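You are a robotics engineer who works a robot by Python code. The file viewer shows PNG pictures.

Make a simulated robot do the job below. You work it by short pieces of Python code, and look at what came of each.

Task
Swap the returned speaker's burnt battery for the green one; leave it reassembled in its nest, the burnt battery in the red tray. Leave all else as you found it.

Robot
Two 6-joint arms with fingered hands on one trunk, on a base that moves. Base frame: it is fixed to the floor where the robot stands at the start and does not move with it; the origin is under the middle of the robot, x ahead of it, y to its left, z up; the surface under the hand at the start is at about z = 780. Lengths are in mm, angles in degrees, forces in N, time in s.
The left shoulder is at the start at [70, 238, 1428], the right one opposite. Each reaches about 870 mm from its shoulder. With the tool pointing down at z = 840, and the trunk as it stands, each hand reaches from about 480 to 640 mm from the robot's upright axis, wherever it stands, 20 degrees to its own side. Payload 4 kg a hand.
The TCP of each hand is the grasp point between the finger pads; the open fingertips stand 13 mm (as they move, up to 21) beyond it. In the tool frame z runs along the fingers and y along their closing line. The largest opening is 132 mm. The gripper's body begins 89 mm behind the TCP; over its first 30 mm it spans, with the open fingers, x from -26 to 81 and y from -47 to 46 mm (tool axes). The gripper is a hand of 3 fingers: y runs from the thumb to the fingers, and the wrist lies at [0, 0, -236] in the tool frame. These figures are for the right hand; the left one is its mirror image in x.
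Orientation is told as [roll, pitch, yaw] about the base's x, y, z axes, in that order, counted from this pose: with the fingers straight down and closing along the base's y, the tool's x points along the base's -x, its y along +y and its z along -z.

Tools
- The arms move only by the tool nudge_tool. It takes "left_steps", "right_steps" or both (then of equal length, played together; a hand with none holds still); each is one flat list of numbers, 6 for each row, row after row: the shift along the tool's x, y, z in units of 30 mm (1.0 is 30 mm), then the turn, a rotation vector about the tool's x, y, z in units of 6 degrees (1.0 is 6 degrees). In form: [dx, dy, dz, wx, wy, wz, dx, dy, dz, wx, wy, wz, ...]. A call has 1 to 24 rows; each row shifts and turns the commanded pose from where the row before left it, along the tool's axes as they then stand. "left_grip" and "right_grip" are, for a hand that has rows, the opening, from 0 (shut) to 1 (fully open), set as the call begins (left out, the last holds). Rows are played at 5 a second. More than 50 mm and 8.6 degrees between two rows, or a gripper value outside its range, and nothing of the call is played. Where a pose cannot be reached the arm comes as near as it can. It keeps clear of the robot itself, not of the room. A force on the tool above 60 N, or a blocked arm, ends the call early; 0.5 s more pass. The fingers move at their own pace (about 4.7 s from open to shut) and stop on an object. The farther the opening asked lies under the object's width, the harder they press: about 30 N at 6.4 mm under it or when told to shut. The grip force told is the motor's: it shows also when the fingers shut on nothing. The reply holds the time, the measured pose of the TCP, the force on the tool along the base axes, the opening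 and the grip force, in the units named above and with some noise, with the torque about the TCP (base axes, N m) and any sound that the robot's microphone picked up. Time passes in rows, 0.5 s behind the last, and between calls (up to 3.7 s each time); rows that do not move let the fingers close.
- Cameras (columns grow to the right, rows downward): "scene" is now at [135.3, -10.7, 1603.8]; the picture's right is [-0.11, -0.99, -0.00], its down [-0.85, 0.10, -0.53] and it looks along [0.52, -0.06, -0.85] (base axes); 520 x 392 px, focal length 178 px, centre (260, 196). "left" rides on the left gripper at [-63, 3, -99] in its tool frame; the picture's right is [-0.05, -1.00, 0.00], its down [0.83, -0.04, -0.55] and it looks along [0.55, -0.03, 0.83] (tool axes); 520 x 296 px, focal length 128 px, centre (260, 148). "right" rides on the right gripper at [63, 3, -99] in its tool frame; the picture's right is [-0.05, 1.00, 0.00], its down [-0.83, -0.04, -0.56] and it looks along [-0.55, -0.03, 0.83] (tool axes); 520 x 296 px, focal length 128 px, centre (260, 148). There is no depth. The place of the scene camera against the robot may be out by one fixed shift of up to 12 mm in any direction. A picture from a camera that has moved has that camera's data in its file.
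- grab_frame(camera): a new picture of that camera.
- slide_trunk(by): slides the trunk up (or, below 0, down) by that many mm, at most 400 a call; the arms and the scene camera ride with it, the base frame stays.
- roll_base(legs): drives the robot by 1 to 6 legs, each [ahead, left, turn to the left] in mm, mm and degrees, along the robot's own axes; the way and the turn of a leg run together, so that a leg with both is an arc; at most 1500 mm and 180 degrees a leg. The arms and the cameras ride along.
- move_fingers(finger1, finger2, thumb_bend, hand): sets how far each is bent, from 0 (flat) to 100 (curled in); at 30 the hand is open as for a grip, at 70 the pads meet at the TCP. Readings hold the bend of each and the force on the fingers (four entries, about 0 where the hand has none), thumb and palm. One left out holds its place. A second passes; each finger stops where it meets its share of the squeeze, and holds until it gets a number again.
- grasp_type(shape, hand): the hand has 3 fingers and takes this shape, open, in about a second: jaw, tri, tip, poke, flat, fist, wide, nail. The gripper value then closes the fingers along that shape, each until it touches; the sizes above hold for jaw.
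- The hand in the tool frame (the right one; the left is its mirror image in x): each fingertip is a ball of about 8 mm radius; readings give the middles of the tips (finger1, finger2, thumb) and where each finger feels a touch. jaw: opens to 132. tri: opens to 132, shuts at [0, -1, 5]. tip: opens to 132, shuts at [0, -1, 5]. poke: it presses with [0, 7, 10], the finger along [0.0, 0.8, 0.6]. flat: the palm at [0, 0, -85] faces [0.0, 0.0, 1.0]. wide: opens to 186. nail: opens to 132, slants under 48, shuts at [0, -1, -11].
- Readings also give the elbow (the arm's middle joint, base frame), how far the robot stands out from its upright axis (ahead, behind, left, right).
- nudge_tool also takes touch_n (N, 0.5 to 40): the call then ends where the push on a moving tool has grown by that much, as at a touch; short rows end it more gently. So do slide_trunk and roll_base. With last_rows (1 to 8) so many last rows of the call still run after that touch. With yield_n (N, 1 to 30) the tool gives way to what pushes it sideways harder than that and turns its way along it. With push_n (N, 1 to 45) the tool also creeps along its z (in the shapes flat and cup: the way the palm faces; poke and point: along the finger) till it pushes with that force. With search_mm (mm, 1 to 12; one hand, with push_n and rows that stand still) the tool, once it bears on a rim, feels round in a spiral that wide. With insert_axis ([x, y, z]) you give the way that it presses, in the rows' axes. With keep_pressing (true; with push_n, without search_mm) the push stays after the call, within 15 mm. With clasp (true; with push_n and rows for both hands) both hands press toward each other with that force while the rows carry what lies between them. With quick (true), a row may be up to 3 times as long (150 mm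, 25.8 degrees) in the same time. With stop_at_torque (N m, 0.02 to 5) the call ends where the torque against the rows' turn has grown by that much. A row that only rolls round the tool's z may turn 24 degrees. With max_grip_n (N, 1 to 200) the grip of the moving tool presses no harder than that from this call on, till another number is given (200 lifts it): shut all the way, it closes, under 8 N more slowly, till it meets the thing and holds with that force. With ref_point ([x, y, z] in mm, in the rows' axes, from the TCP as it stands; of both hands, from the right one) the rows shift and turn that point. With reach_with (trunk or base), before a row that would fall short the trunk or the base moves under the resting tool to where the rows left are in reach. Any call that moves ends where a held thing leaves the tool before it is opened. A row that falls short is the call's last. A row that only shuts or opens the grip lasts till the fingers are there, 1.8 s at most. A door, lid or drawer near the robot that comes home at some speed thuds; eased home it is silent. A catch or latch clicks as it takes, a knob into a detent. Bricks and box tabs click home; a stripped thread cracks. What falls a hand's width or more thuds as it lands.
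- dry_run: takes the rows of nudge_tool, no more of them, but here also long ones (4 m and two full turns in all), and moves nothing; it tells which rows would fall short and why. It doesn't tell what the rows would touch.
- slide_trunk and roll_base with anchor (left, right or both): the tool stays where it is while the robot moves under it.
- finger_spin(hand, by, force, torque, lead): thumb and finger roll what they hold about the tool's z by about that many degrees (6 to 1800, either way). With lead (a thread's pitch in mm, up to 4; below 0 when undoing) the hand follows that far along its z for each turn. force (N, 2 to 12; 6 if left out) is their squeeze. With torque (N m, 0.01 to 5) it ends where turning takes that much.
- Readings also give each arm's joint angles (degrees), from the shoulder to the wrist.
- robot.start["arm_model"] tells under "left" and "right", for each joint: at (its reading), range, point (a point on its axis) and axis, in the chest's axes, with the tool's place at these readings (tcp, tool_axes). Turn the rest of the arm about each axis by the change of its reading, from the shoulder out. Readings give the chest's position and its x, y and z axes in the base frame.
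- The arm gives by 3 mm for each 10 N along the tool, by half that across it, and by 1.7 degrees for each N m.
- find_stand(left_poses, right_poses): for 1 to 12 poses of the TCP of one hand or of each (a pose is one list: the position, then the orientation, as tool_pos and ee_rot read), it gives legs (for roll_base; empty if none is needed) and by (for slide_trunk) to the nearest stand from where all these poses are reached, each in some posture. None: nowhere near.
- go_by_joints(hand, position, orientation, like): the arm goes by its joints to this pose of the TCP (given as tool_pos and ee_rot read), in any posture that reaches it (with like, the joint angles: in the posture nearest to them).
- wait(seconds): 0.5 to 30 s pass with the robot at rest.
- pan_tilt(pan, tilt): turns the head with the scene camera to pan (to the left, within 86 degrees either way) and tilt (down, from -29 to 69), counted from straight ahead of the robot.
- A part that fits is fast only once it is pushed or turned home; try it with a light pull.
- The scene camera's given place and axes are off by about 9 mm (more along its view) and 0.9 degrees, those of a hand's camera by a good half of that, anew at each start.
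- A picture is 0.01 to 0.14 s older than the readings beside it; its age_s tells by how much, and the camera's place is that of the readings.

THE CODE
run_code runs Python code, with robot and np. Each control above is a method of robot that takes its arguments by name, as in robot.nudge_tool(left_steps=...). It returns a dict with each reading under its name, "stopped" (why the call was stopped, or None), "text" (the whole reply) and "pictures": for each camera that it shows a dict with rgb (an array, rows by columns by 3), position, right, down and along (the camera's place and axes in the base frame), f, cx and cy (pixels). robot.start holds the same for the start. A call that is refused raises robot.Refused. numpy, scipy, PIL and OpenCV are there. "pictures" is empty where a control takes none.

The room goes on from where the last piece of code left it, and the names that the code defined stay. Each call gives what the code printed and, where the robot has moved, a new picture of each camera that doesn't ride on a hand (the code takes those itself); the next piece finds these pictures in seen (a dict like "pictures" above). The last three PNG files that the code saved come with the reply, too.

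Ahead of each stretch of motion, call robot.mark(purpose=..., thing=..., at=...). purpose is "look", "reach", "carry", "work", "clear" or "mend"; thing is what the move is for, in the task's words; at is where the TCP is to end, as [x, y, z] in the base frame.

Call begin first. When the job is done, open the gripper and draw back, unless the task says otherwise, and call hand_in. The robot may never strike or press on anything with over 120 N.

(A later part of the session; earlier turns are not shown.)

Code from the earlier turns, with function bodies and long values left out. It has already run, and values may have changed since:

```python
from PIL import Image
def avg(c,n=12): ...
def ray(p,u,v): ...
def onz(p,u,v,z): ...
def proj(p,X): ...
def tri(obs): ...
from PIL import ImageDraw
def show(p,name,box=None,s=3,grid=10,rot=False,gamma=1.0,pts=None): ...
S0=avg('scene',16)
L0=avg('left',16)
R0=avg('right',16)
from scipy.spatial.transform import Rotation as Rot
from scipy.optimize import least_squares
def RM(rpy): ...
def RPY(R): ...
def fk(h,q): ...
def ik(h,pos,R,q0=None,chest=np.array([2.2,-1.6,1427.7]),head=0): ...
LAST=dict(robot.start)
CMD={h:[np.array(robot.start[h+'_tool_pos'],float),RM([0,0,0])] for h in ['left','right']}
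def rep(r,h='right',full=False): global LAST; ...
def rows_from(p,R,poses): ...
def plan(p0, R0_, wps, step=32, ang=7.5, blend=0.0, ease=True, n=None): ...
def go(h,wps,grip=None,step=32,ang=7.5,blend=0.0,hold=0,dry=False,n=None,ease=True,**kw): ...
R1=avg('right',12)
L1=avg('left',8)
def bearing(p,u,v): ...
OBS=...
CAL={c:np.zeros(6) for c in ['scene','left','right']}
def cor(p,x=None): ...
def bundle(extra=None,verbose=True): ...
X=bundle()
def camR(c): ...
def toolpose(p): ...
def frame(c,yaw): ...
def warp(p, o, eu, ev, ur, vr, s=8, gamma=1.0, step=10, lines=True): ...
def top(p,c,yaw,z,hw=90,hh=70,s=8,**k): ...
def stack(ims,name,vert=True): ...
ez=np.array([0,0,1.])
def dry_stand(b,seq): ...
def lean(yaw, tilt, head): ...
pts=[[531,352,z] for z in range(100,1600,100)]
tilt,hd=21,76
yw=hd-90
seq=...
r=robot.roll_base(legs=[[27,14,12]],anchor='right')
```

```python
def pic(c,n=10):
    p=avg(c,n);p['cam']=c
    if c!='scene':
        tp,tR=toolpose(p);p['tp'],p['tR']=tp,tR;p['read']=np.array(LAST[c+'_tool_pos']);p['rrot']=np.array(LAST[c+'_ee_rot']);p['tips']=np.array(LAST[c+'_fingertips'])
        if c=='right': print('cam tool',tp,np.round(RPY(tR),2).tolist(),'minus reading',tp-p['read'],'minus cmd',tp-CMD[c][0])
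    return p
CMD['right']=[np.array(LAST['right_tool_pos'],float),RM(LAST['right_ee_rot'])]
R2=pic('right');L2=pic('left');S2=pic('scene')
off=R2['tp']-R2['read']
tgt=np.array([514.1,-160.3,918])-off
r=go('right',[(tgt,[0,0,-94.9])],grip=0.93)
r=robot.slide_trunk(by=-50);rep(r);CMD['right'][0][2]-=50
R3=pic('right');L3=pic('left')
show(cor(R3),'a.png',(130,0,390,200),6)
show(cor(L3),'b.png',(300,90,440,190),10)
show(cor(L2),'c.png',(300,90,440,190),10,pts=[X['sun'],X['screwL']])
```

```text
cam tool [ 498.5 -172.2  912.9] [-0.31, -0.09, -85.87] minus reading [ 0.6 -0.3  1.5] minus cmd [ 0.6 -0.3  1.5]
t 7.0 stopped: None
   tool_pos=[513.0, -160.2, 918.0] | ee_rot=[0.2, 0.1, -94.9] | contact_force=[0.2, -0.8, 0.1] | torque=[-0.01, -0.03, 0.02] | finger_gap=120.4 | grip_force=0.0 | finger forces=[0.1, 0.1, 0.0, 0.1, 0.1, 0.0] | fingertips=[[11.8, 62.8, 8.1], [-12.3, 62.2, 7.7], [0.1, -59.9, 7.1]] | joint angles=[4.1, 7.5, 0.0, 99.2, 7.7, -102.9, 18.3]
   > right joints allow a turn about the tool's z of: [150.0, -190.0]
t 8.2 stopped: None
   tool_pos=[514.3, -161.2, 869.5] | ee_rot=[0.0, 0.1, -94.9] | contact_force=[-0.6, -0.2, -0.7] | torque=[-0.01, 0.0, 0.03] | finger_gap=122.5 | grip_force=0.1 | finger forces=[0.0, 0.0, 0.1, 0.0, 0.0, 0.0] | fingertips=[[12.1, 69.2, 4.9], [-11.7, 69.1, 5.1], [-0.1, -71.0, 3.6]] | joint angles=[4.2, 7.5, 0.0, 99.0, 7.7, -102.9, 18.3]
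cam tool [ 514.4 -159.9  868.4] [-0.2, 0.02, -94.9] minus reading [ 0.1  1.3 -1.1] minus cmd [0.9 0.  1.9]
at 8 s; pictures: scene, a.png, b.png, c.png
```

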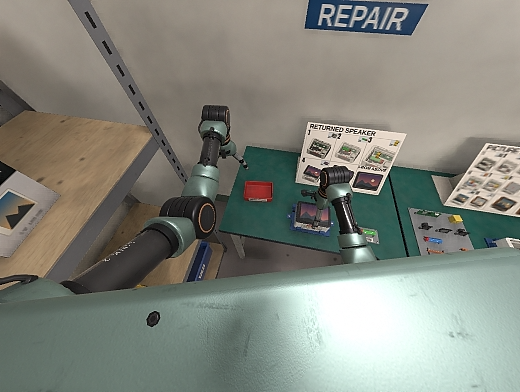

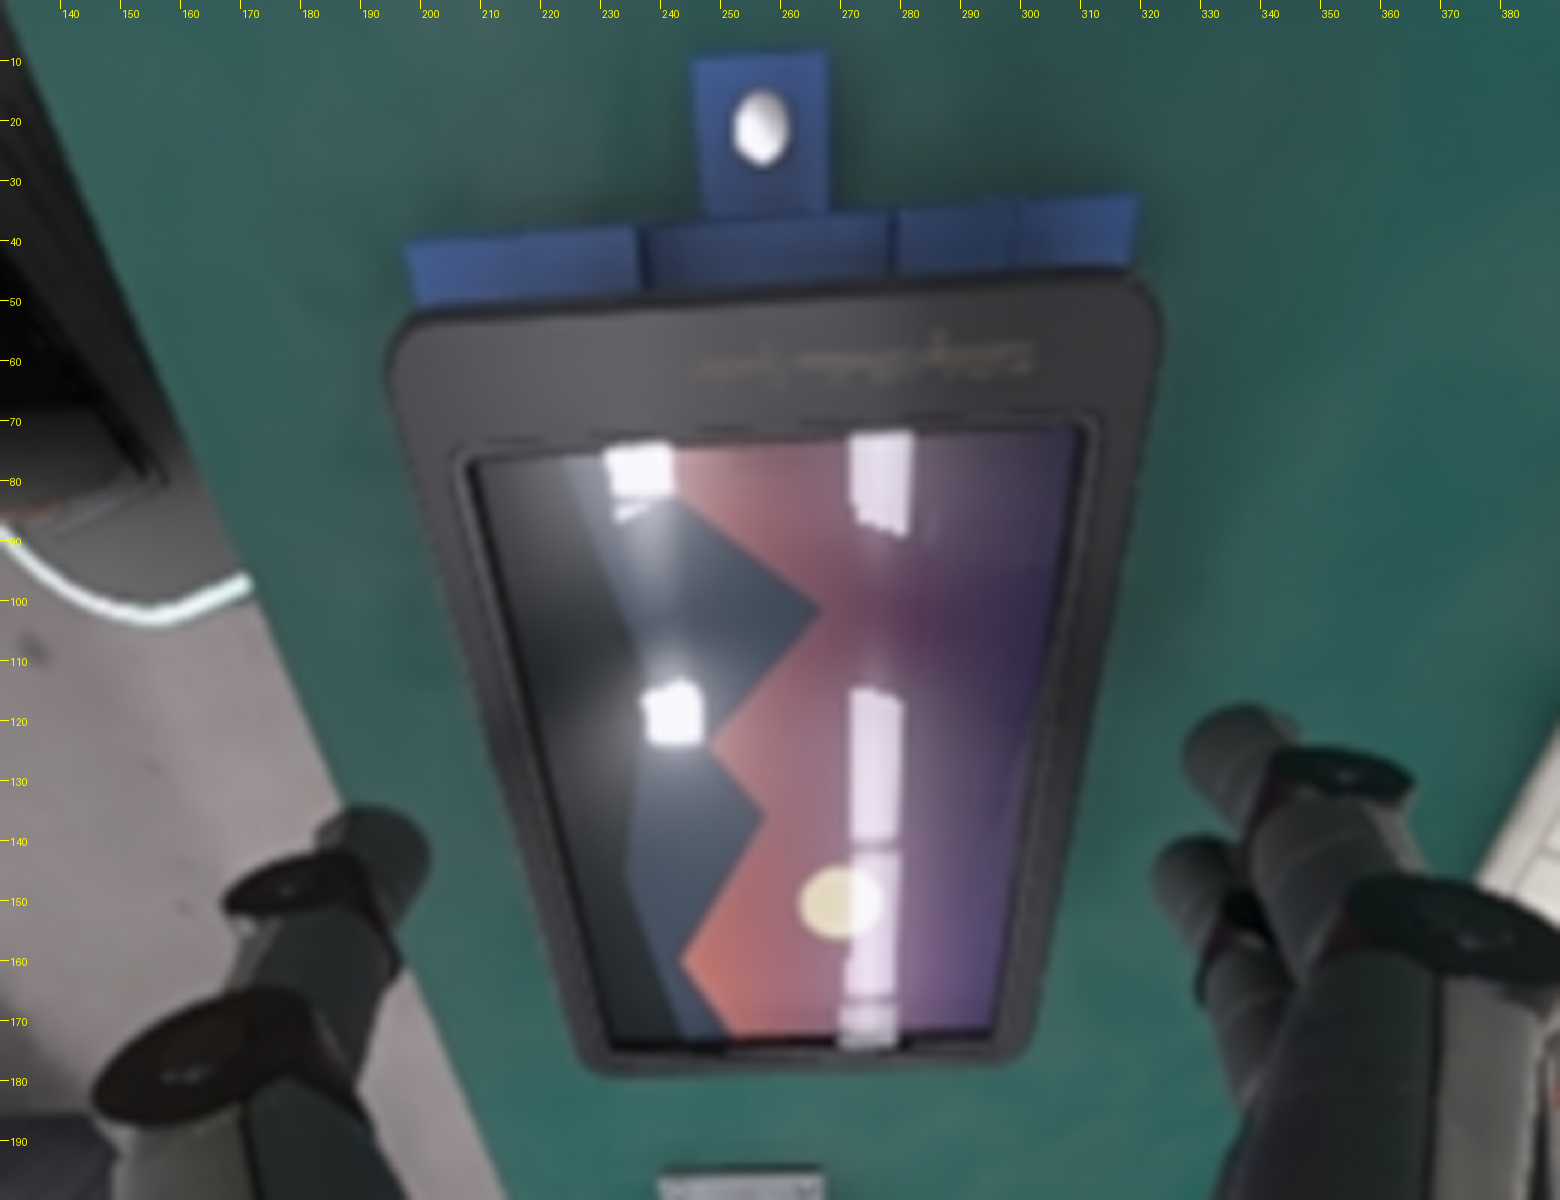

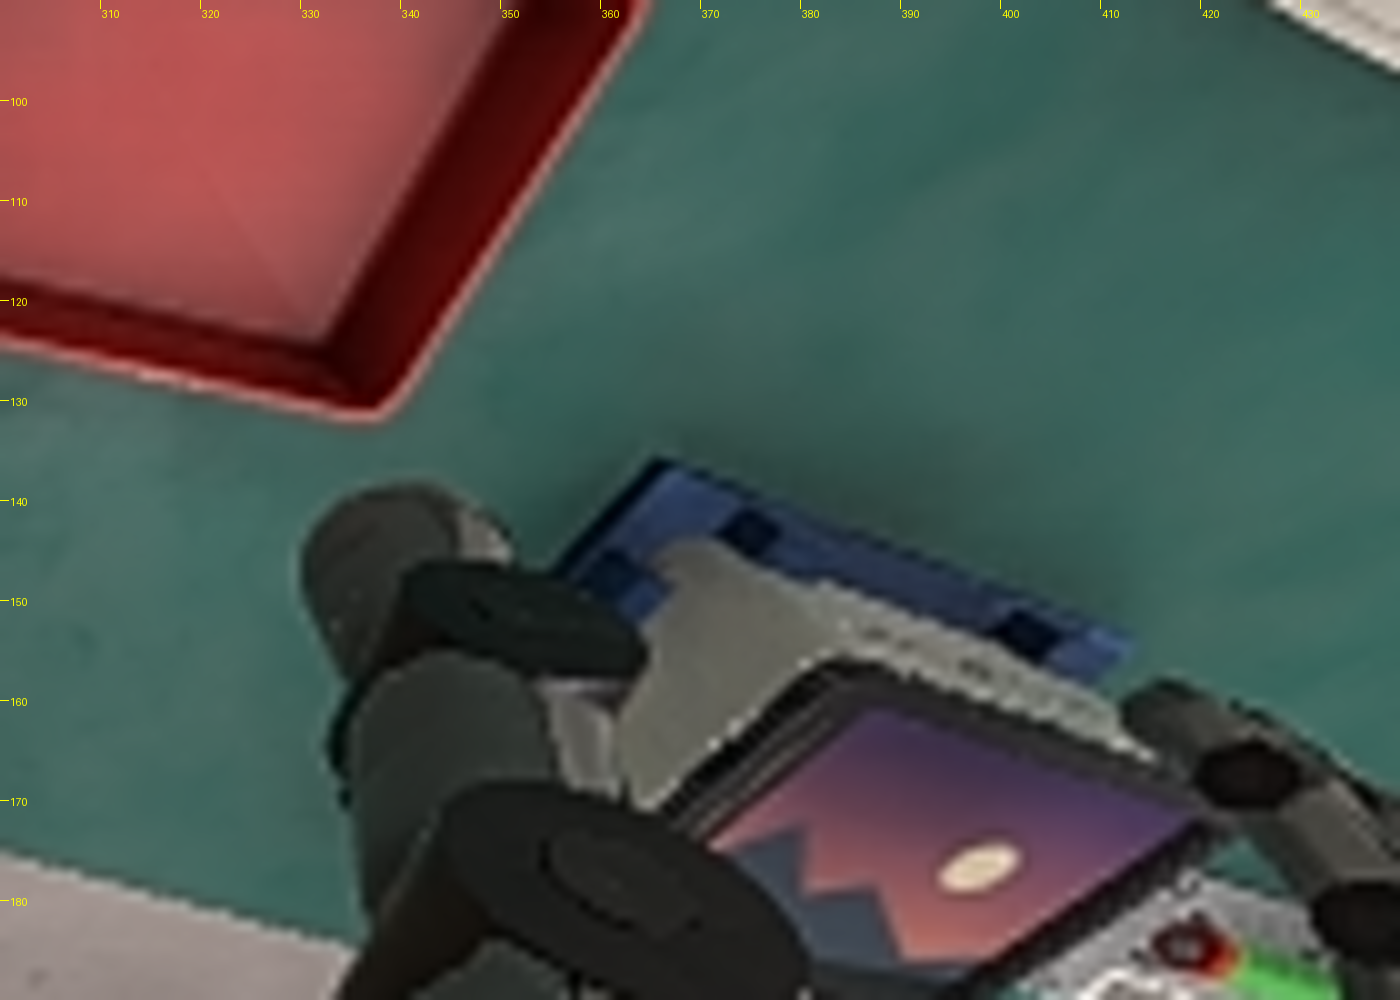

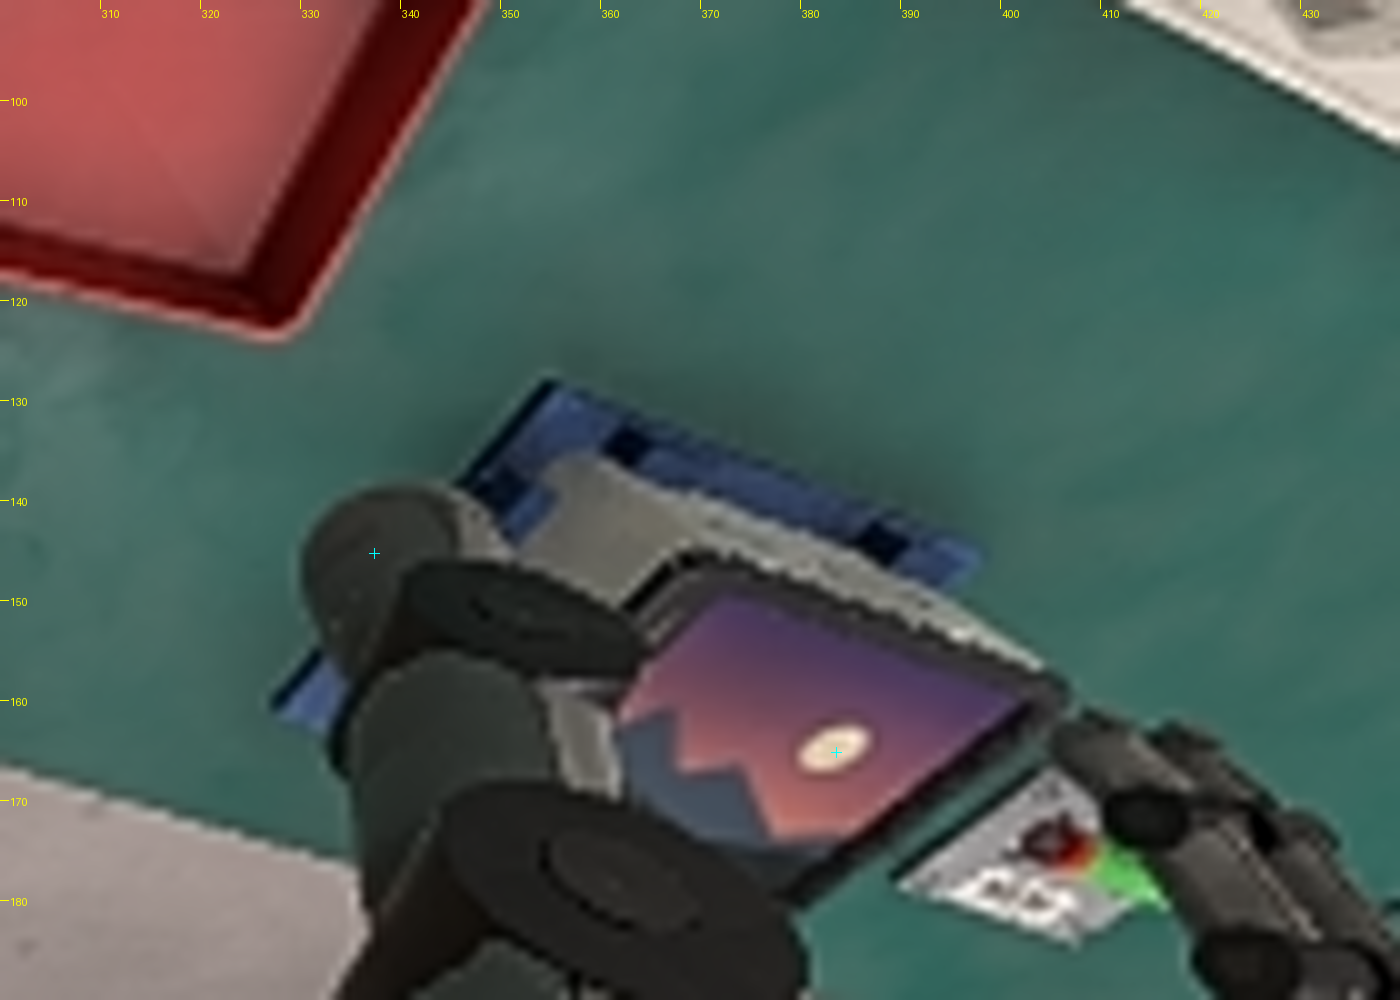

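```python
OBS['sun']+=[(R3,270,150.2),(L2,383.4,164.8),(L3,397.9,176.6)]
OBS['screwL']+=[(R3,256.9,21.2)]
OBS['nNL']+=[(R3,197.3,40.3),(L2,327.8,161.2)]
OBS['nFL']+=[(R3,319.8,31.8),(L2,355.7,128.5),(L3,367,136.5)]
OBS['nFR']+=[(L2,398.5,145),(L3,413.8,154)]
OBS['valley']+=[(R3,243.2,160)]
OBS['valley2']=[(R3,248,124.2),(R1,263.2,98.8),(L2,367.6,167.6),(L3,380.2,179.5)]
OBS['tabN']=[(R3,245.2,9.7),(R1,273.8,3)]
OBS['tabF']=[(R3,268,8.2),(R1,292.7,5.6)]
OBS['pNL']+=[(L2,389.5,178.3)];OBS['pFL']+=[(L2,404.7,166.5)];OBS['pNR']+=[(L2,407.5,184.6)]
X=bundle()
from scipy.ndimage import map_coordinates, gaussian_filter1d
def samp(p,uv): return np.stack([map_coordinates(p['rgb'][...,k],[uv[...,1]-.5,uv[...,0]-.5],order=1) for k in range(3)],-1)
def edge(p,A,B,n=6,w=4,feat=lambda c:c[...,1]-c[...,0]):
    q=cor(p);a=proj(q,A);b=proj(q,B);t=(b-a)/np.linalg.norm(b-a);nr=np.array([-t[1],t[0]]);s=np.arange(-w,w+.01,.1);out=[]
    for i in range(n):
        cs=[a+(b-a)*(i+f)/n for f in np.linspace(0,1,9)]
        pr=np.mean([feat(samp(p,c+s[:,None]*nr)) for c in cs],0)
        g=np.abs(gaussian_filter1d(pr,7,order=1,mode='nearest'));out.append(cs[4]+s[np.argmax(g)]*nr)
    return np.array(out)
def lidedge(x,name,t0,t1):
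    o,ex,ey=frame(x[:2],x[2]);o=o+[0,0,x[5]]
    if name in 'FN': b=o+ex*x[3]*(1 if name=='F' else -1);return b+ey*t0,b+ey*t1
    b=o+ey*x[4]*(1 if name=='L' else -1);return b+ex*t0,b+ex*t1
x0=np.array([514.1,-160.3,-94.9+90,51,71,850])
gr=lambda c:c[...,1]-c[...,0]; bl=lambda c:c[...,2]-c[...,0]
E=[(R3,'F',-55,55,gr),(R3,'N',-55,55,gr),(R3,'R',-38,38,gr),(R3,'L',-38,38,bl),(R1,'F',-55,55,gr),(R1,'N',-45,55,bl),(R1,'R',-38,38,gr),(R1,'L',-38,38,bl),(R2,'F',-55,55,gr),(R2,'N',-45,55,bl),(R2,'R',-38,38,gr),(R2,'L',-38,38,bl),(L0,'R',-25,38,gr),(L2,'R',-25,38,gr),(R0,'F',-55,10,gr)]
EP=[edge(p,*lidedge(x0,nm,a,b),feat=f,w=2.0 if p is L2 else 3) for p,nm,a,b,f in E]
def linedist(p,A,B,pts):
    q=cor(p);a=proj(q,A);b=proj(q,B);t=(b-a)/np.linalg.norm(b-a);return (pts-a)@np.array([-t[1],t[0]])
def fl(x,sel): return np.concatenate([linedist(E[i][0],*lidedge(x,*E[i][1:4]),EP[i]) for i in sel])
for sel in [range(len(E)),range(12)]:
    s=least_squares(fl,x0,args=(sel,),loss='soft_l1',f_scale=.3);print(np.round(s.x,2).tolist(),np.round(s.fun.reshape(-1,6).mean(1),2).tolist())
tp,tR=R3['tp'],R3['tR']
tips=[tp+tR@t for t in R3['tips']]
def circles(p,name,box,s,cs,rad=8,gamma=.6):
    q=cor(p);show(q,name,box,s,gamma=gamma);im=Image.open(name);d=ImageDraw.Draw(im)
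    for c in cs:
        v=c-q['position'];v/=np.linalg.norm(v);a=np.cross(v,[1,0,0]);a/=np.linalg.norm(a);b=np.cross(v,a)
        for t in np.linspace(0,6.283,40):
            u=(proj(q,c+rad*(a*np.cos(t)+b*np.sin(t)))-box[:2])*s;d.ellipse([u[0]-1,u[1]-1,u[0]+1,u[1]+1],fill=(0,255,255))
    im.save(name)
circles(R3,'a.png',(170,105,360,175),8,tips)
circles(L3,'b.png',(400,145,450,185),20,tips)
```

```text
scene [-1.62, 8.2, -1.63, -0.33, -0.09, -0.37] [5.76, 7.82, 6.45, 0.49, 0.36, 0.39]
left [-3.14, -5.62, -0.66, -0.73, 0.0, 0.33] [2.2, 3.11, 2.81, 0.28, 0.21, 0.22]
right [-1.16, 1.61, -1.19, -0.46, -0.02, -0.35] [1.22, 2.14, 2.74, 0.26, 0.21, 0.2]
sun [ 521.5 -188.5  842.6] [[-0.1, 0.1], [-0.1, -0.1], [-0.0, -0.3], [0.4, -0.2], [-0.0, 0.5], [-0.3, -0.0], [0.1, 0.2]]
screwL [522.4 -62.1 783.4] [[-0.2, -0.3], [0.2, -0.3], [-0.0, 1.1], [-0.2, -0.6]]
screwR [ 504.6 -258.8  784.2] [[-0.0, 0.1], [-0.0, 0.0]]
pNL [ 438.1 -351.6  786.8] [[0.1, 0.1], [0.0, -0.1], [0.5, 0.1], [-0.3, 0.2]]
pFL [ 503.1 -357.3  785.7] [[0.3, -0.2], [0.0, -0.0], [-0.1, -0.2], [-0.1, 0.3]]
pFR [ 494.2 -456.9  786.7] [[0.4, 0.1], [0.1, -0.0], [-0.1, -0.7]]
pNR [ 429.1 -450.8  788.7] [[-0.2, 0.6], [-0.1, 0.1], [0.4, -0.2], [0.1, 0.0]]
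nNL [454.3 -69.  786.3] [[-0.1, -0.2], [0.5, 1.1], [0.1, 0.1], [-0.8, -0.3], [0.0, 0.0]]
nFL [588.3 -79.4 785.5] [[0.1, -0.1], [-0.2, 1.0], [0.0, -1.0], [-0.2, 0.1], [0.2, -0.0]]
nFR [ 574.8 -252.1  786.2] [[0.2, 0.2], [0.2, -0.2], [-0.1, -0.1], [0.1, -0.2]]
nNR [ 439.4 -242.1  788.9] [[0.2, -0.2], [0.0, 0.3], [0.3, 0.2]]
valley [ 485.6 -200.3  841.6] [[0.4, -0.5], [0.0, -0.3], [0.1, -0.0], [-0.1, 0.5]]
picFL [ 561.5 -108.9  844.4] [[0.1, 0.2], [-0.6, 0.2], [-0.1, -0.0]]
cardL [720.5 -90.9 782.5] [[-0.2, 0.0], [0.3, 0.1], [0.1, 0.1]]
cardR [ 685.6 -507.7  785.3] [[-0.2, -0.1], [-0.1, -0.4], [-0.3, 0.8], [-0.2, 0.0]]
valley2 [ 500.4 -151.1  842.1] [[-0.9, 0.0], [0.3, 0.0], [0.0, -0.3], [0.2, -0.2]]
tabN [511.5 -50.  774.2] [[-0.1, -0.5], [0.0, 1.3]]
tabF [535.2 -53.7 780.7] [[-0.1, -0.5], [0.1, 1.5]]
[514.63, -161.17, -4.74, 52.35, 72.67, 846.15] [-0.43, 0.08, -0.37, 0.01, 0.03, -0.71, 0.04, -1.14, 0.34, 0.25, 0.18, 0.86, 0.04, 0.05, 0.33]
[514.59, -161.78, -4.77, 53.0, 73.41, 844.44] [-0.41, -0.03, -0.11, 0.02, 0.09, -0.45, -0.02, -1.29, 0.4, 0.52, 0.13, 0.72]
at 8 s; pictures: a.png, b.png
```

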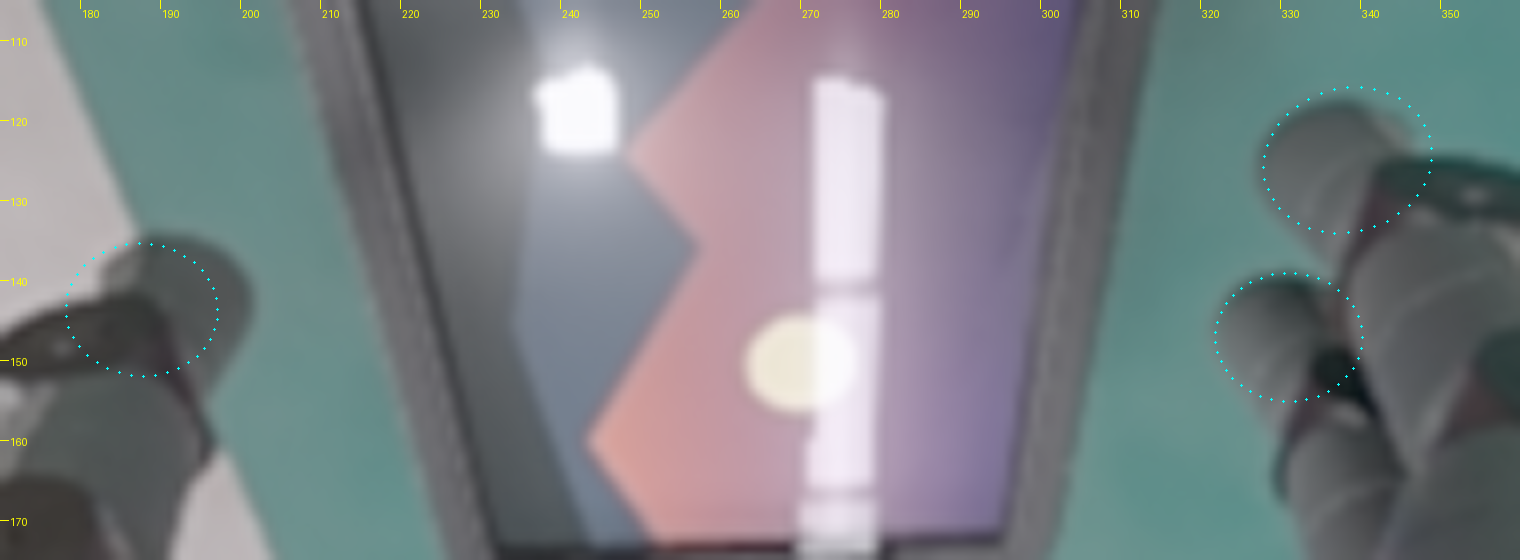

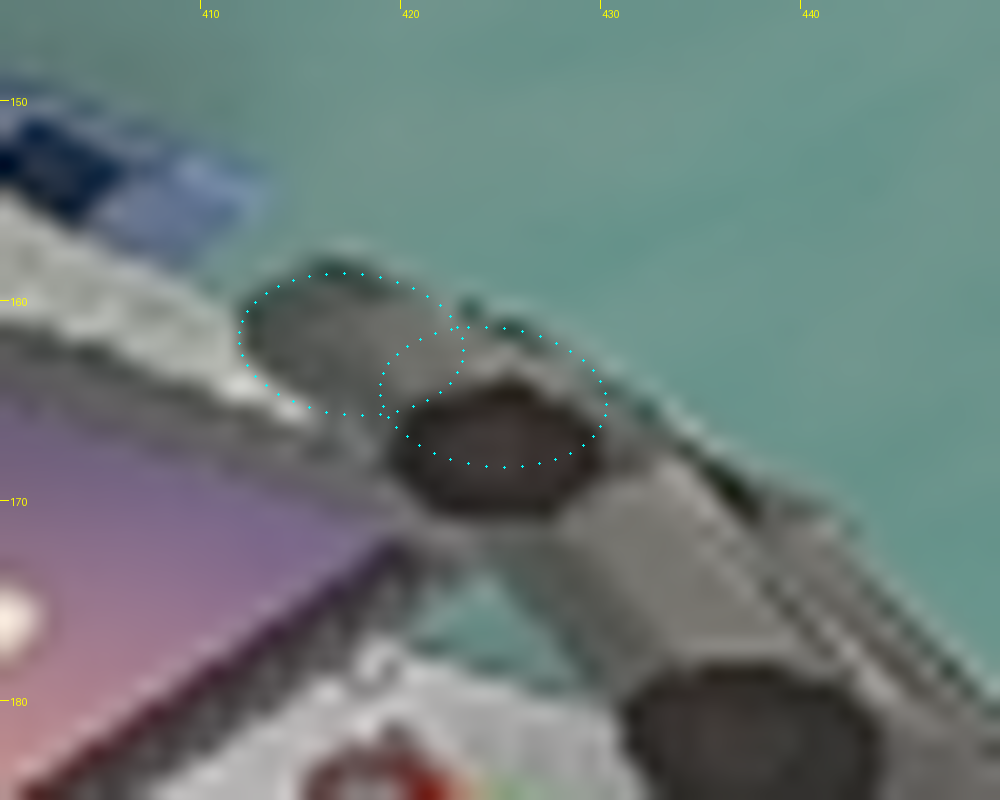

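```python
def cor(p,x=None,dv=None):
    x=CAL[p['cam']] if x is None else x
    x=x+(p.get('dv',np.zeros(6)) if dv is None else dv)
    A=np.c_[p['right'],p['down'],p['along']];B=A@Rot.from_rotvec(np.radians(x[3:])).as_matrix()
    q=dict(p);q['position']=p['position']+A@x[:3];q['right'],q['down'],q['along']=B.T;return q
def tipw(p,i): return p['tp']+p['tR']@p['tips'][i]
R1['tp'],R1['tR']=toolpose(R1);R1['tips']=np.array([[12,74.2,5],[-12,74.2,5],[0,-75,4.4]])
# silhouette points of fingertip balls: (view, centre, u, v)
SIL=[(R3,tipw(R3,2),201.6,142.5),(R3,tipw(R3,2),191.5,134.1),(R3,tipw(R3,2),198.8,136.6),(R3,tipw(R3,0),327.1,125.7),(R3,tipw(R3,0),337,117.3),(R3,tipw(R3,0),330.2,119.6),(R3,tipw(R3,1),322,146.5),(R3,tipw(R3,1),330,139.2),
(L3,tipw(R3,0),412,161.6),(L3,tipw(R3,0),416.5,158.1),(L1,tipw(R1,0),370.6,134.7),(L1,tipw(R1,1),386.7,130.3),(L2,tipw(R2,0),405.2,164),(L2,tipw(R2,0),409.3,161)]
def bundle(verbose=False,sp=0.7,sr=0.15,extra=None):
    names=list(OBS);X0=np.array([tri(OBS[n])[0] for n in names]);cs=['scene','left','right']
    views={id(p):p for n in names for p,_,_ in OBS[n]};views.update({id(s[0]):s[0] for s in SIL});vs=list(views);nv=len(vs)
    def f(x):
        cal={c:x[6*i:6*i+6] for i,c in enumerate(cs)};dv=x[19:19+6*nv].reshape(-1,6);Xs=x[19+6*nv:].reshape(-1,3);res=[]
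        Q={k:cor(views[k],cal[views[k]['cam']],dv[i]) for i,k in enumerate(vs)}
        for n,Xi in zip(names,Xs):
            for p,u,v in OBS[n]: res+=list((proj(Q[id(p)],Xi)-[u,v])/0.35)
        for p,c,u,v in SIL:
            q=Q[id(p)];res.append((np.linalg.norm(np.cross(c-q['position'],ray(q,u,v)))-x[18])/0.8)
        res+=[(x[18]-8.5)/.3]+list((dv/([sp]*3+[sr]*3)).ravel())
        res+=list(cal['scene']/[9,9,10,.6,.6,.6])+list(cal['left']/[3,3,4,.35,.35,.35])+list(cal['right']/[3,3,4,.35,.35,.35])
        D=dict(zip(names,Xs))
        for grp in PLANES:
            z=np.array([D[n][2] for n in grp]);res+=list((z-z.mean())/0.3)
        return np.array(res)
    s=least_squares(f,np.r_[np.zeros(18),8.5,np.zeros(6*nv),X0.ravel()],loss='soft_l1',max_nfev=40)
    sd=np.sqrt(np.diag(np.linalg.pinv(s.jac.T@s.jac)))
    for i,c in enumerate(cs): CAL[c]=s.x[6*i:6*i+6];print(c,np.round(CAL[c],2).tolist(),np.round(sd[6*i:6*i+6],2).tolist())
    for i,k in enumerate(vs): views[k]['dv']=s.x[19+6*i:25+6*i]
    X=dict(zip(names,s.x[19+6*nv:].reshape(-1,3)));print('r',s.x[18],'cost',s.cost)
    if verbose:
        for k in vs: print(views[k]['cam'],views[k]['position'],np.round(views[k]['dv'],2).tolist())
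        for n in names: print(n,X[n],[np.round(proj(cor(p),X[n])-[u,v],1).tolist() for p,u,v in OBS[n]])
    return X
PLANES=[['sun','valley','valley2'],['pNL','pFL','pFR','pNR'],['nNL','nFL','nFR','nNR'],['tabN','tabF'],['screwL','screwR'],['cardL','cardR']]
X=bundle(True)
sel=[0,1,2,3,4,6,12,13,14]
s=least_squares(fl,x0,args=(sel,),loss='soft_l1',f_scale=.3);print(np.round(s.x,2).tolist(),np.round(s.fun.reshape(-1,6).mean(1),2).tolist());LID=s.x
o,ex,ey=frame(LID[:2],LID[2])
stack([warp(p,o+LID[4]*ey,ex,ez,(70,-70),(865,825),9,step=5,gamma=.7) for p in (L0,L3)],'a.png')
top(R3,LID[:2],LID[2],LID[5],gamma=.7).save('b.png')
```

```text
scene [-1.24, 8.28, -4.85, -0.35, -0.19, -0.38] [5.77, 7.67, 6.23, 0.48, 0.38, 0.38]
left [-4.12, -1.03, -0.92, -0.49, -0.03, -0.02] [1.87, 1.72, 2.17, 0.26, 0.2, 0.2]
right [-2.85, 2.17, -3.91, -0.19, 0.23, -0.49] [1.11, 0.94, 1.5, 0.2, 0.23, 0.23]
r 8.530427112054667 cost 26.91501167269635
scene [ 135.3  -10.7 1603.8] [-0.01, 0.04, -0.02, -0.02, -0.01, -0.02]
left [ 679.3   76.9 1134.7] [-0.11, -0.19, -0.01, -0.0, -0.0, -0.03]
right [ 302.8 -325.7 1075. ] [0.31, -0.12, -0.31, -0.04, 0.04, -0.02]
right [ 497.5 -110.3 1012.4] [0.08, -0.08, 2.35, 0.05, 0.01, 0.04]
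right [523.1 -97.5 967.4] [-0.64, 0.33, -0.65, -0.04, -0.01, -0.08]
left [ 673.3  236.  1134.3] [-0.1, 0.12, 0.03, -0.03, -0.03, 0.02]
left [ 671.7  236.2 1085.2] [0.06, -0.01, -0.04, -0.01, 0.02, 0.0]
left [ 679.4   77.4 1134.4] [0.02, 0.02, -0.01, -0.0, 0.01, 0.01]
sun [ 520.2 -187.5  843.3] [[-0.0, 0.1], [-0.0, -0.1], [-0.3, -0.2], [0.1, -0.1], [0.1, 0.1], [-0.2, 0.0], [-0.1, 0.2]]
screwL [520.6 -60.1 785.4] [[-0.2, -0.4], [0.1, -0.2], [-0.3, -0.0], [0.1, -0.0]]
screwR [ 502.6 -257.8  785.3] [[0.1, 0.2], [0.0, 0.1]]
pNL [ 437.4 -351.6  785.3] [[0.0, 0.0], [0.0, -0.1], [0.4, 0.2], [-0.3, 0.1]]
pFL [ 502.7 -356.4  785.2] [[0.3, -0.2], [0.3, 0.0], [-0.2, -0.1], [0.1, 0.3]]
pFR [ 494.3 -457.6  785.3] [[0.7, 0.1], [0.1, -0.0], [-0.2, -0.3]]
pNR [ 428.9 -452.7  785.4] [[-0.2, 0.3], [-0.1, -0.2], [0.4, -0.1], [0.2, -0.3]]
nNL [452.5 -67.3 787.6] [[-0.3, -0.1], [-0.1, 0.1], [0.1, 0.1], [0.1, -0.0], [-0.1, 0.0]]
nFL [586.9 -77.3 787.5] [[0.1, -0.1], [0.1, 0.2], [-0.1, -0.2], [-0.1, 0.1], [0.1, 0.0]]
nFR [ 574.  -250.2  787.4] [[0.2, 0.3], [0.4, 0.1], [0.1, -0.0], [-0.0, 0.0]]
nNR [ 438.5 -241.3  787.5] [[-0.0, -0.1], [-0.0, 0.3], [0.2, -0.0]]
valley [ 484.2 -199.2  843.2] [[-0.1, -0.3], [0.1, 0.0], [0.2, -0.1], [0.1, 0.3]]
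picFL [ 560.1 -107.9  845.7] [[0.1, 0.1], [-0.4, 0.1], [-0.1, -0.1]]
cardL [719.2 -88.8 783.9] [[-0.0, -0.0], [0.2, 0.1], [0.0, 0.0]]
cardR [ 686.4 -507.4  783.9] [[-0.2, -0.1], [-0.2, -0.4], [-0.3, 0.7], [-0.2, 0.2]]
valley2 [ 499.1 -150.1  843.3] [[-0.3, -0.0], [0.1, -0.0], [0.2, -0.3], [0.1, -0.0]]
tabN [509.7 -49.7 783.2] [[-0.0, 0.1], [0.1, -0.1]]
tabF [533.3 -51.6 783.3] [[0.1, -0.0], [-0.1, 0.0]]
[512.87, -159.24, -4.51, 52.77, 72.78, 847.67] [-0.06, 0.0, 0.26, 0.0, 0.03, -0.06, -0.12, -0.23, 0.08]
at 8 s; pictures: a.png, b.png
```

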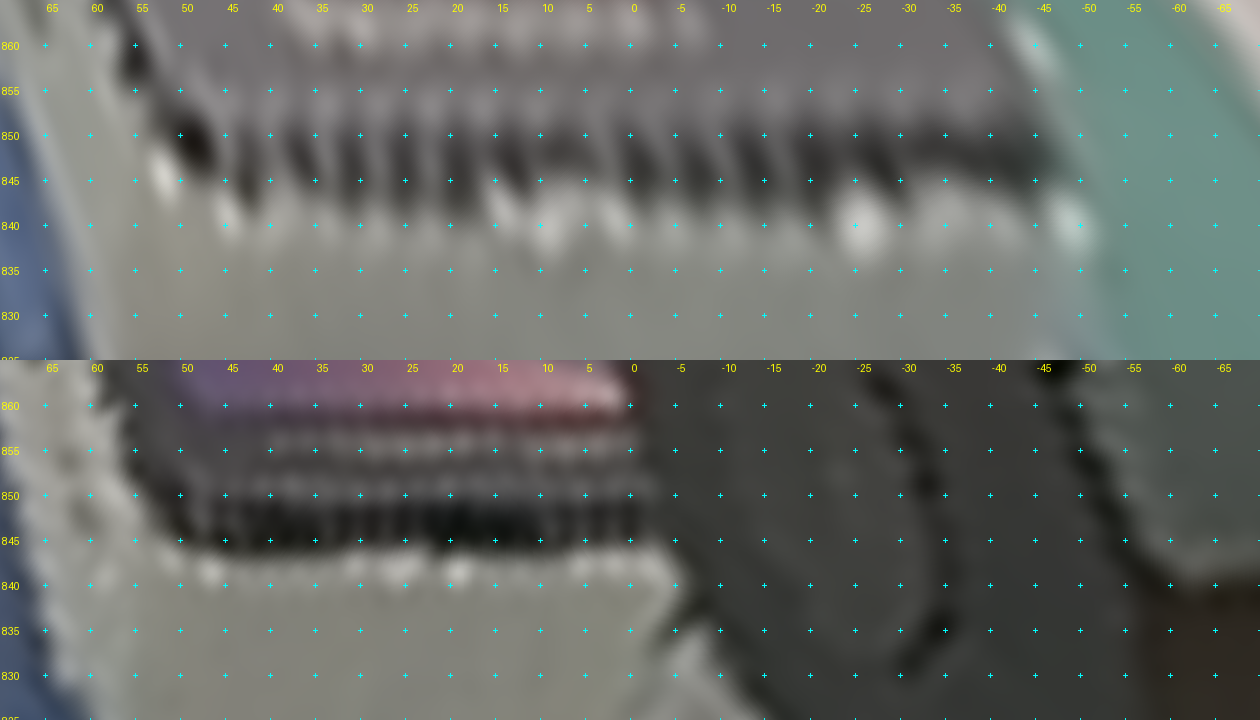

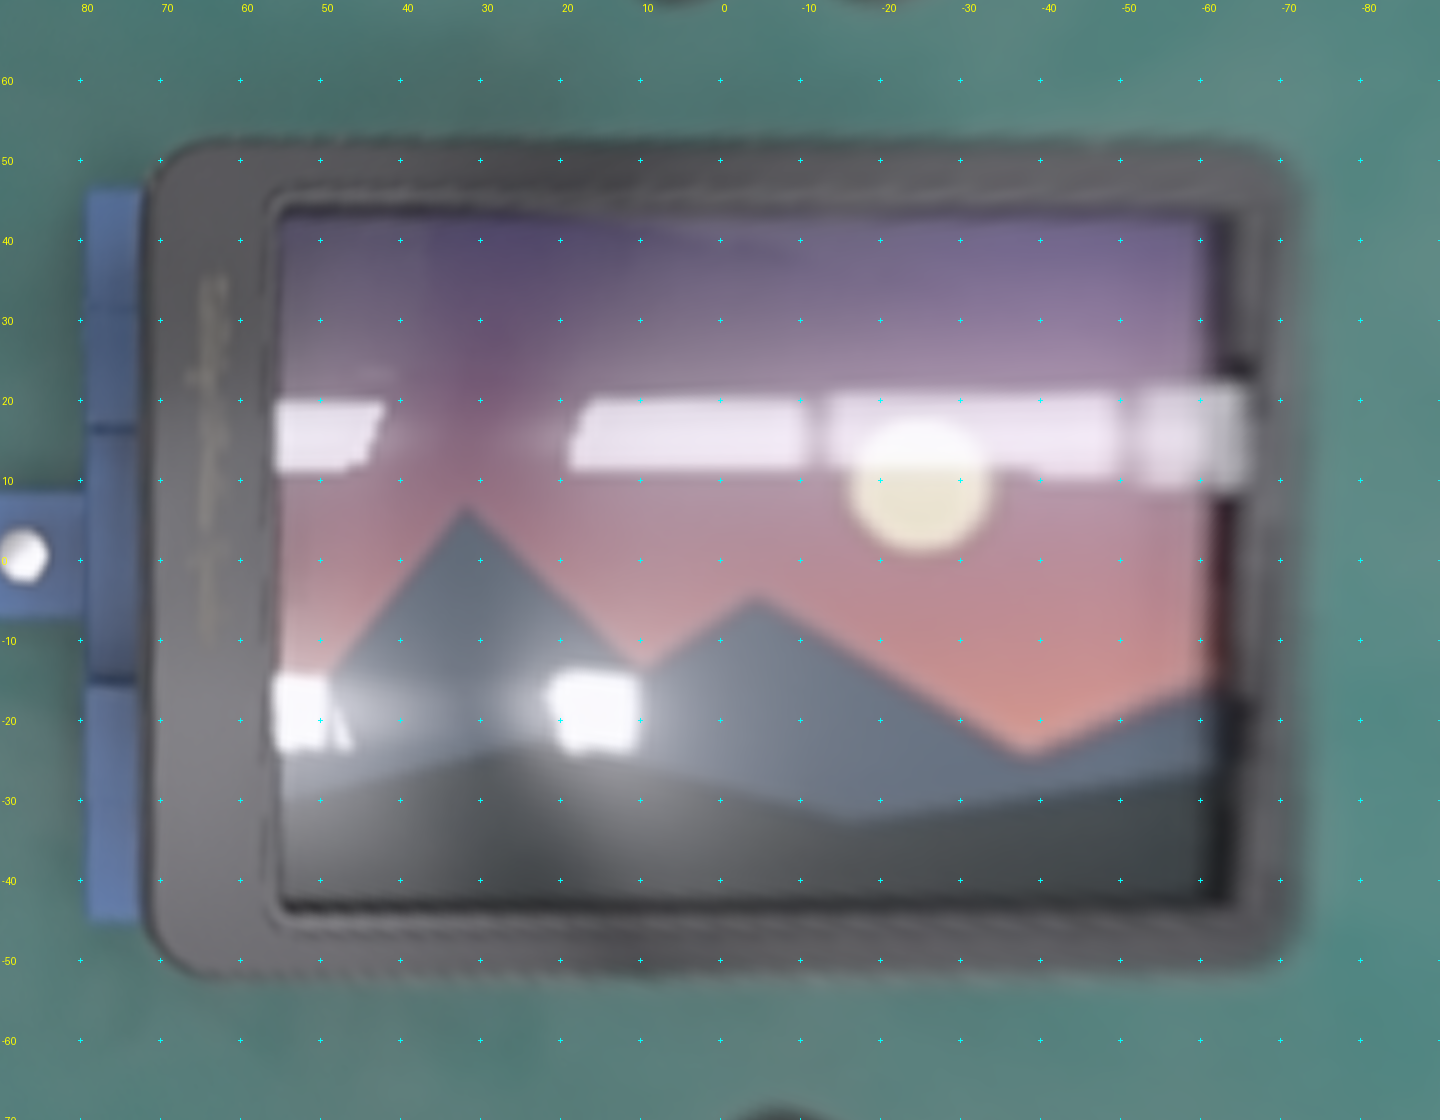

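```python
def sync(h='right'):
    p=robot.grab_frame(camera=h)['pictures'][h];p['cam']=h;tp,tR=toolpose(p);CMD[h][0]=tp.copy();print('sync',tp,np.round(RPY(tR),2).tolist());return tp
sync()
robot.mark(purpose='reach',thing="speaker's lid",at=[513.5,-159.5,851.5])
r=go('right',[([513.6,-159.4,851.4],[0,0,-94.6])],step=8)
r=go('right',[(CMD['right'][0],CMD['right'][1])],grip=0.0,hold=3,max_grip_n=6)
print(r['text'])
R4=pic('right');L4=pic('left')
circles(R4,'a.png',(160,60,360,200),7,[tipw(R4,i) for i in range(3)],8.5)
circles(L4,'b.png',(370,135,450,190),18,[tipw(R4,i) for i in range(2)],8.5)
```

```text
sync [ 514.4 -159.9  868.4] [-0.2, 0.02, -94.9]
t 10.1 stopped: None
   tool_pos=[513.5, -158.8, 851.5] | ee_rot=[0.0, 0.1, -94.9] | contact_force=[-0.1, 0.0, 0.3] | torque=[0.01, 0.03, -0.02] | finger_gap=122.5 | grip_force=0.0 | finger forces=[0.0, 0.0, 0.1, 0.1, 0.0, 0.0] | fingertips=[[12.1, 69.2, 4.9], [-11.7, 69.1, 5.1], [-0.1, -71.0, 3.6]] | joint angles=[3.8, 6.9, 0.0, 96.4, 7.0, -100.0, 17.9]
   > right joints allow a turn about the tool's z of: [150.0, -190.0]
t 12.0 stopped: None
   tool_pos=[513.8, -158.7, 851.4] | ee_rot=[0.0, 0.1, -94.8] | contact_force=[0.9, 0.5, -0.3] | torque=[0.01, 0.0, 0.01] | finger_gap=105.3 | grip_force=5.9 | finger forces=[2.8, 3.0, 0.1, 0.0, 4.9, 0.0] | fingertips=[[11.8, 60.3, 5.9], [-11.2, 60.3, 5.7], [-0.5, -61.2, 4.0]] | joint angles=[3.8, 6.9, 0.0, 96.4, 7.0, -100.0, 17.9]
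   > left_mean force: [0.07, -0.13, -0.11]
   > right_mean force: [0.33, 0.12, -0.12]
   > right_touch: [[12.1, 53.8, 5.6], [-12.3, 54.3, 5.6], [0.3, -53.6, 3.2]]
   > right joints allow a turn about the tool's z of: [150.0, -190.0]
time: 12.0
left_tool_pos: [611.8, 219.6, 983.5]
left_ee_rot: [0.2, 0.1, 12.3]
left_contact_force: [0.0, 0.0, 0.7]
left_mean force: [0.07, -0.13, -0.11]
left_torque: [0.01, 0.0, -0.02]
left_finger_gap: 131.9
left_grip_force: 0.1
left_shape: jaw
left_bend: [30.0, 30.0, 30.0]
left_finger forces: [0.1, 0.0, 0.0, 0.0, 0.1, 0.1]
left_fingertips: [[-11.5, 73.6, 5.5], [12.2, 73.9, 5.3], [-0.2, -74.5, 3.4]]
left_joint angles: [44.8, -18.4, 0.0, 56.3, -13.3, -102.2, 100.3]
left_elbow: [294.9, 214.6, 1184.7]
right_tool_pos: [513.8, -158.7, 851.4]
right_ee_rot: [0.0, 0.1, -94.8]
right_contact_force: [0.9, 0.5, -0.3]
right_mean force: [0.33, 0.12, -0.12]
right_torque: [0.01, 0.0, 0.01]
right_finger_gap: 105.3
right_grip_force: 5.9
right_shape: jaw
right_bend: [39.0, 39.0, 38.0]
right_finger forces: [2.8, 3.0, 0.1, 0.0, 4.9, 0.0]
right_fingertips: [[11.8, 60.3, 5.9], [-11.2, 60.3, 5.7], [-0.5, -61.2, 4.0]]
right_touch: [[12.1, 53.8, 5.6], [-12.3, 54.3, 5.6], [0.3, -53.6, 3.2]]
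right_joint angles: [3.8, 6.9, 0.0, 96.4, 7.0, -100.0, 17.9]
right_elbow: [202.3, -230.4, 1061.9]
right joints allow a turn about the tool's z of: [150.0, -190.0]
trunk travel left (down, up): [-823.0, 117.0]
robot x, y, heading: [23.7, 13.5, 12.3]
stands out: [704.0, 265.0, 306.0, 328.0]
chest position: [29.4, 17.3, 1378.1]
chest axes: [[0.9771, 0.2127, -0.0028], [-0.2127, 0.9771, 0.0007], [0.0029, -0.0001, 1.0]]
head pan, tilt: [-6.4, 58.1]
cam tool [ 513.5 -159.1  850.8] [-0.17, 0.1, -94.72] minus reading [-0.3 -0.4 -0.6] minus cmd [-0.1  0.3 -0.6]
at 12 s; pictures: scene, a.png, b.png
```

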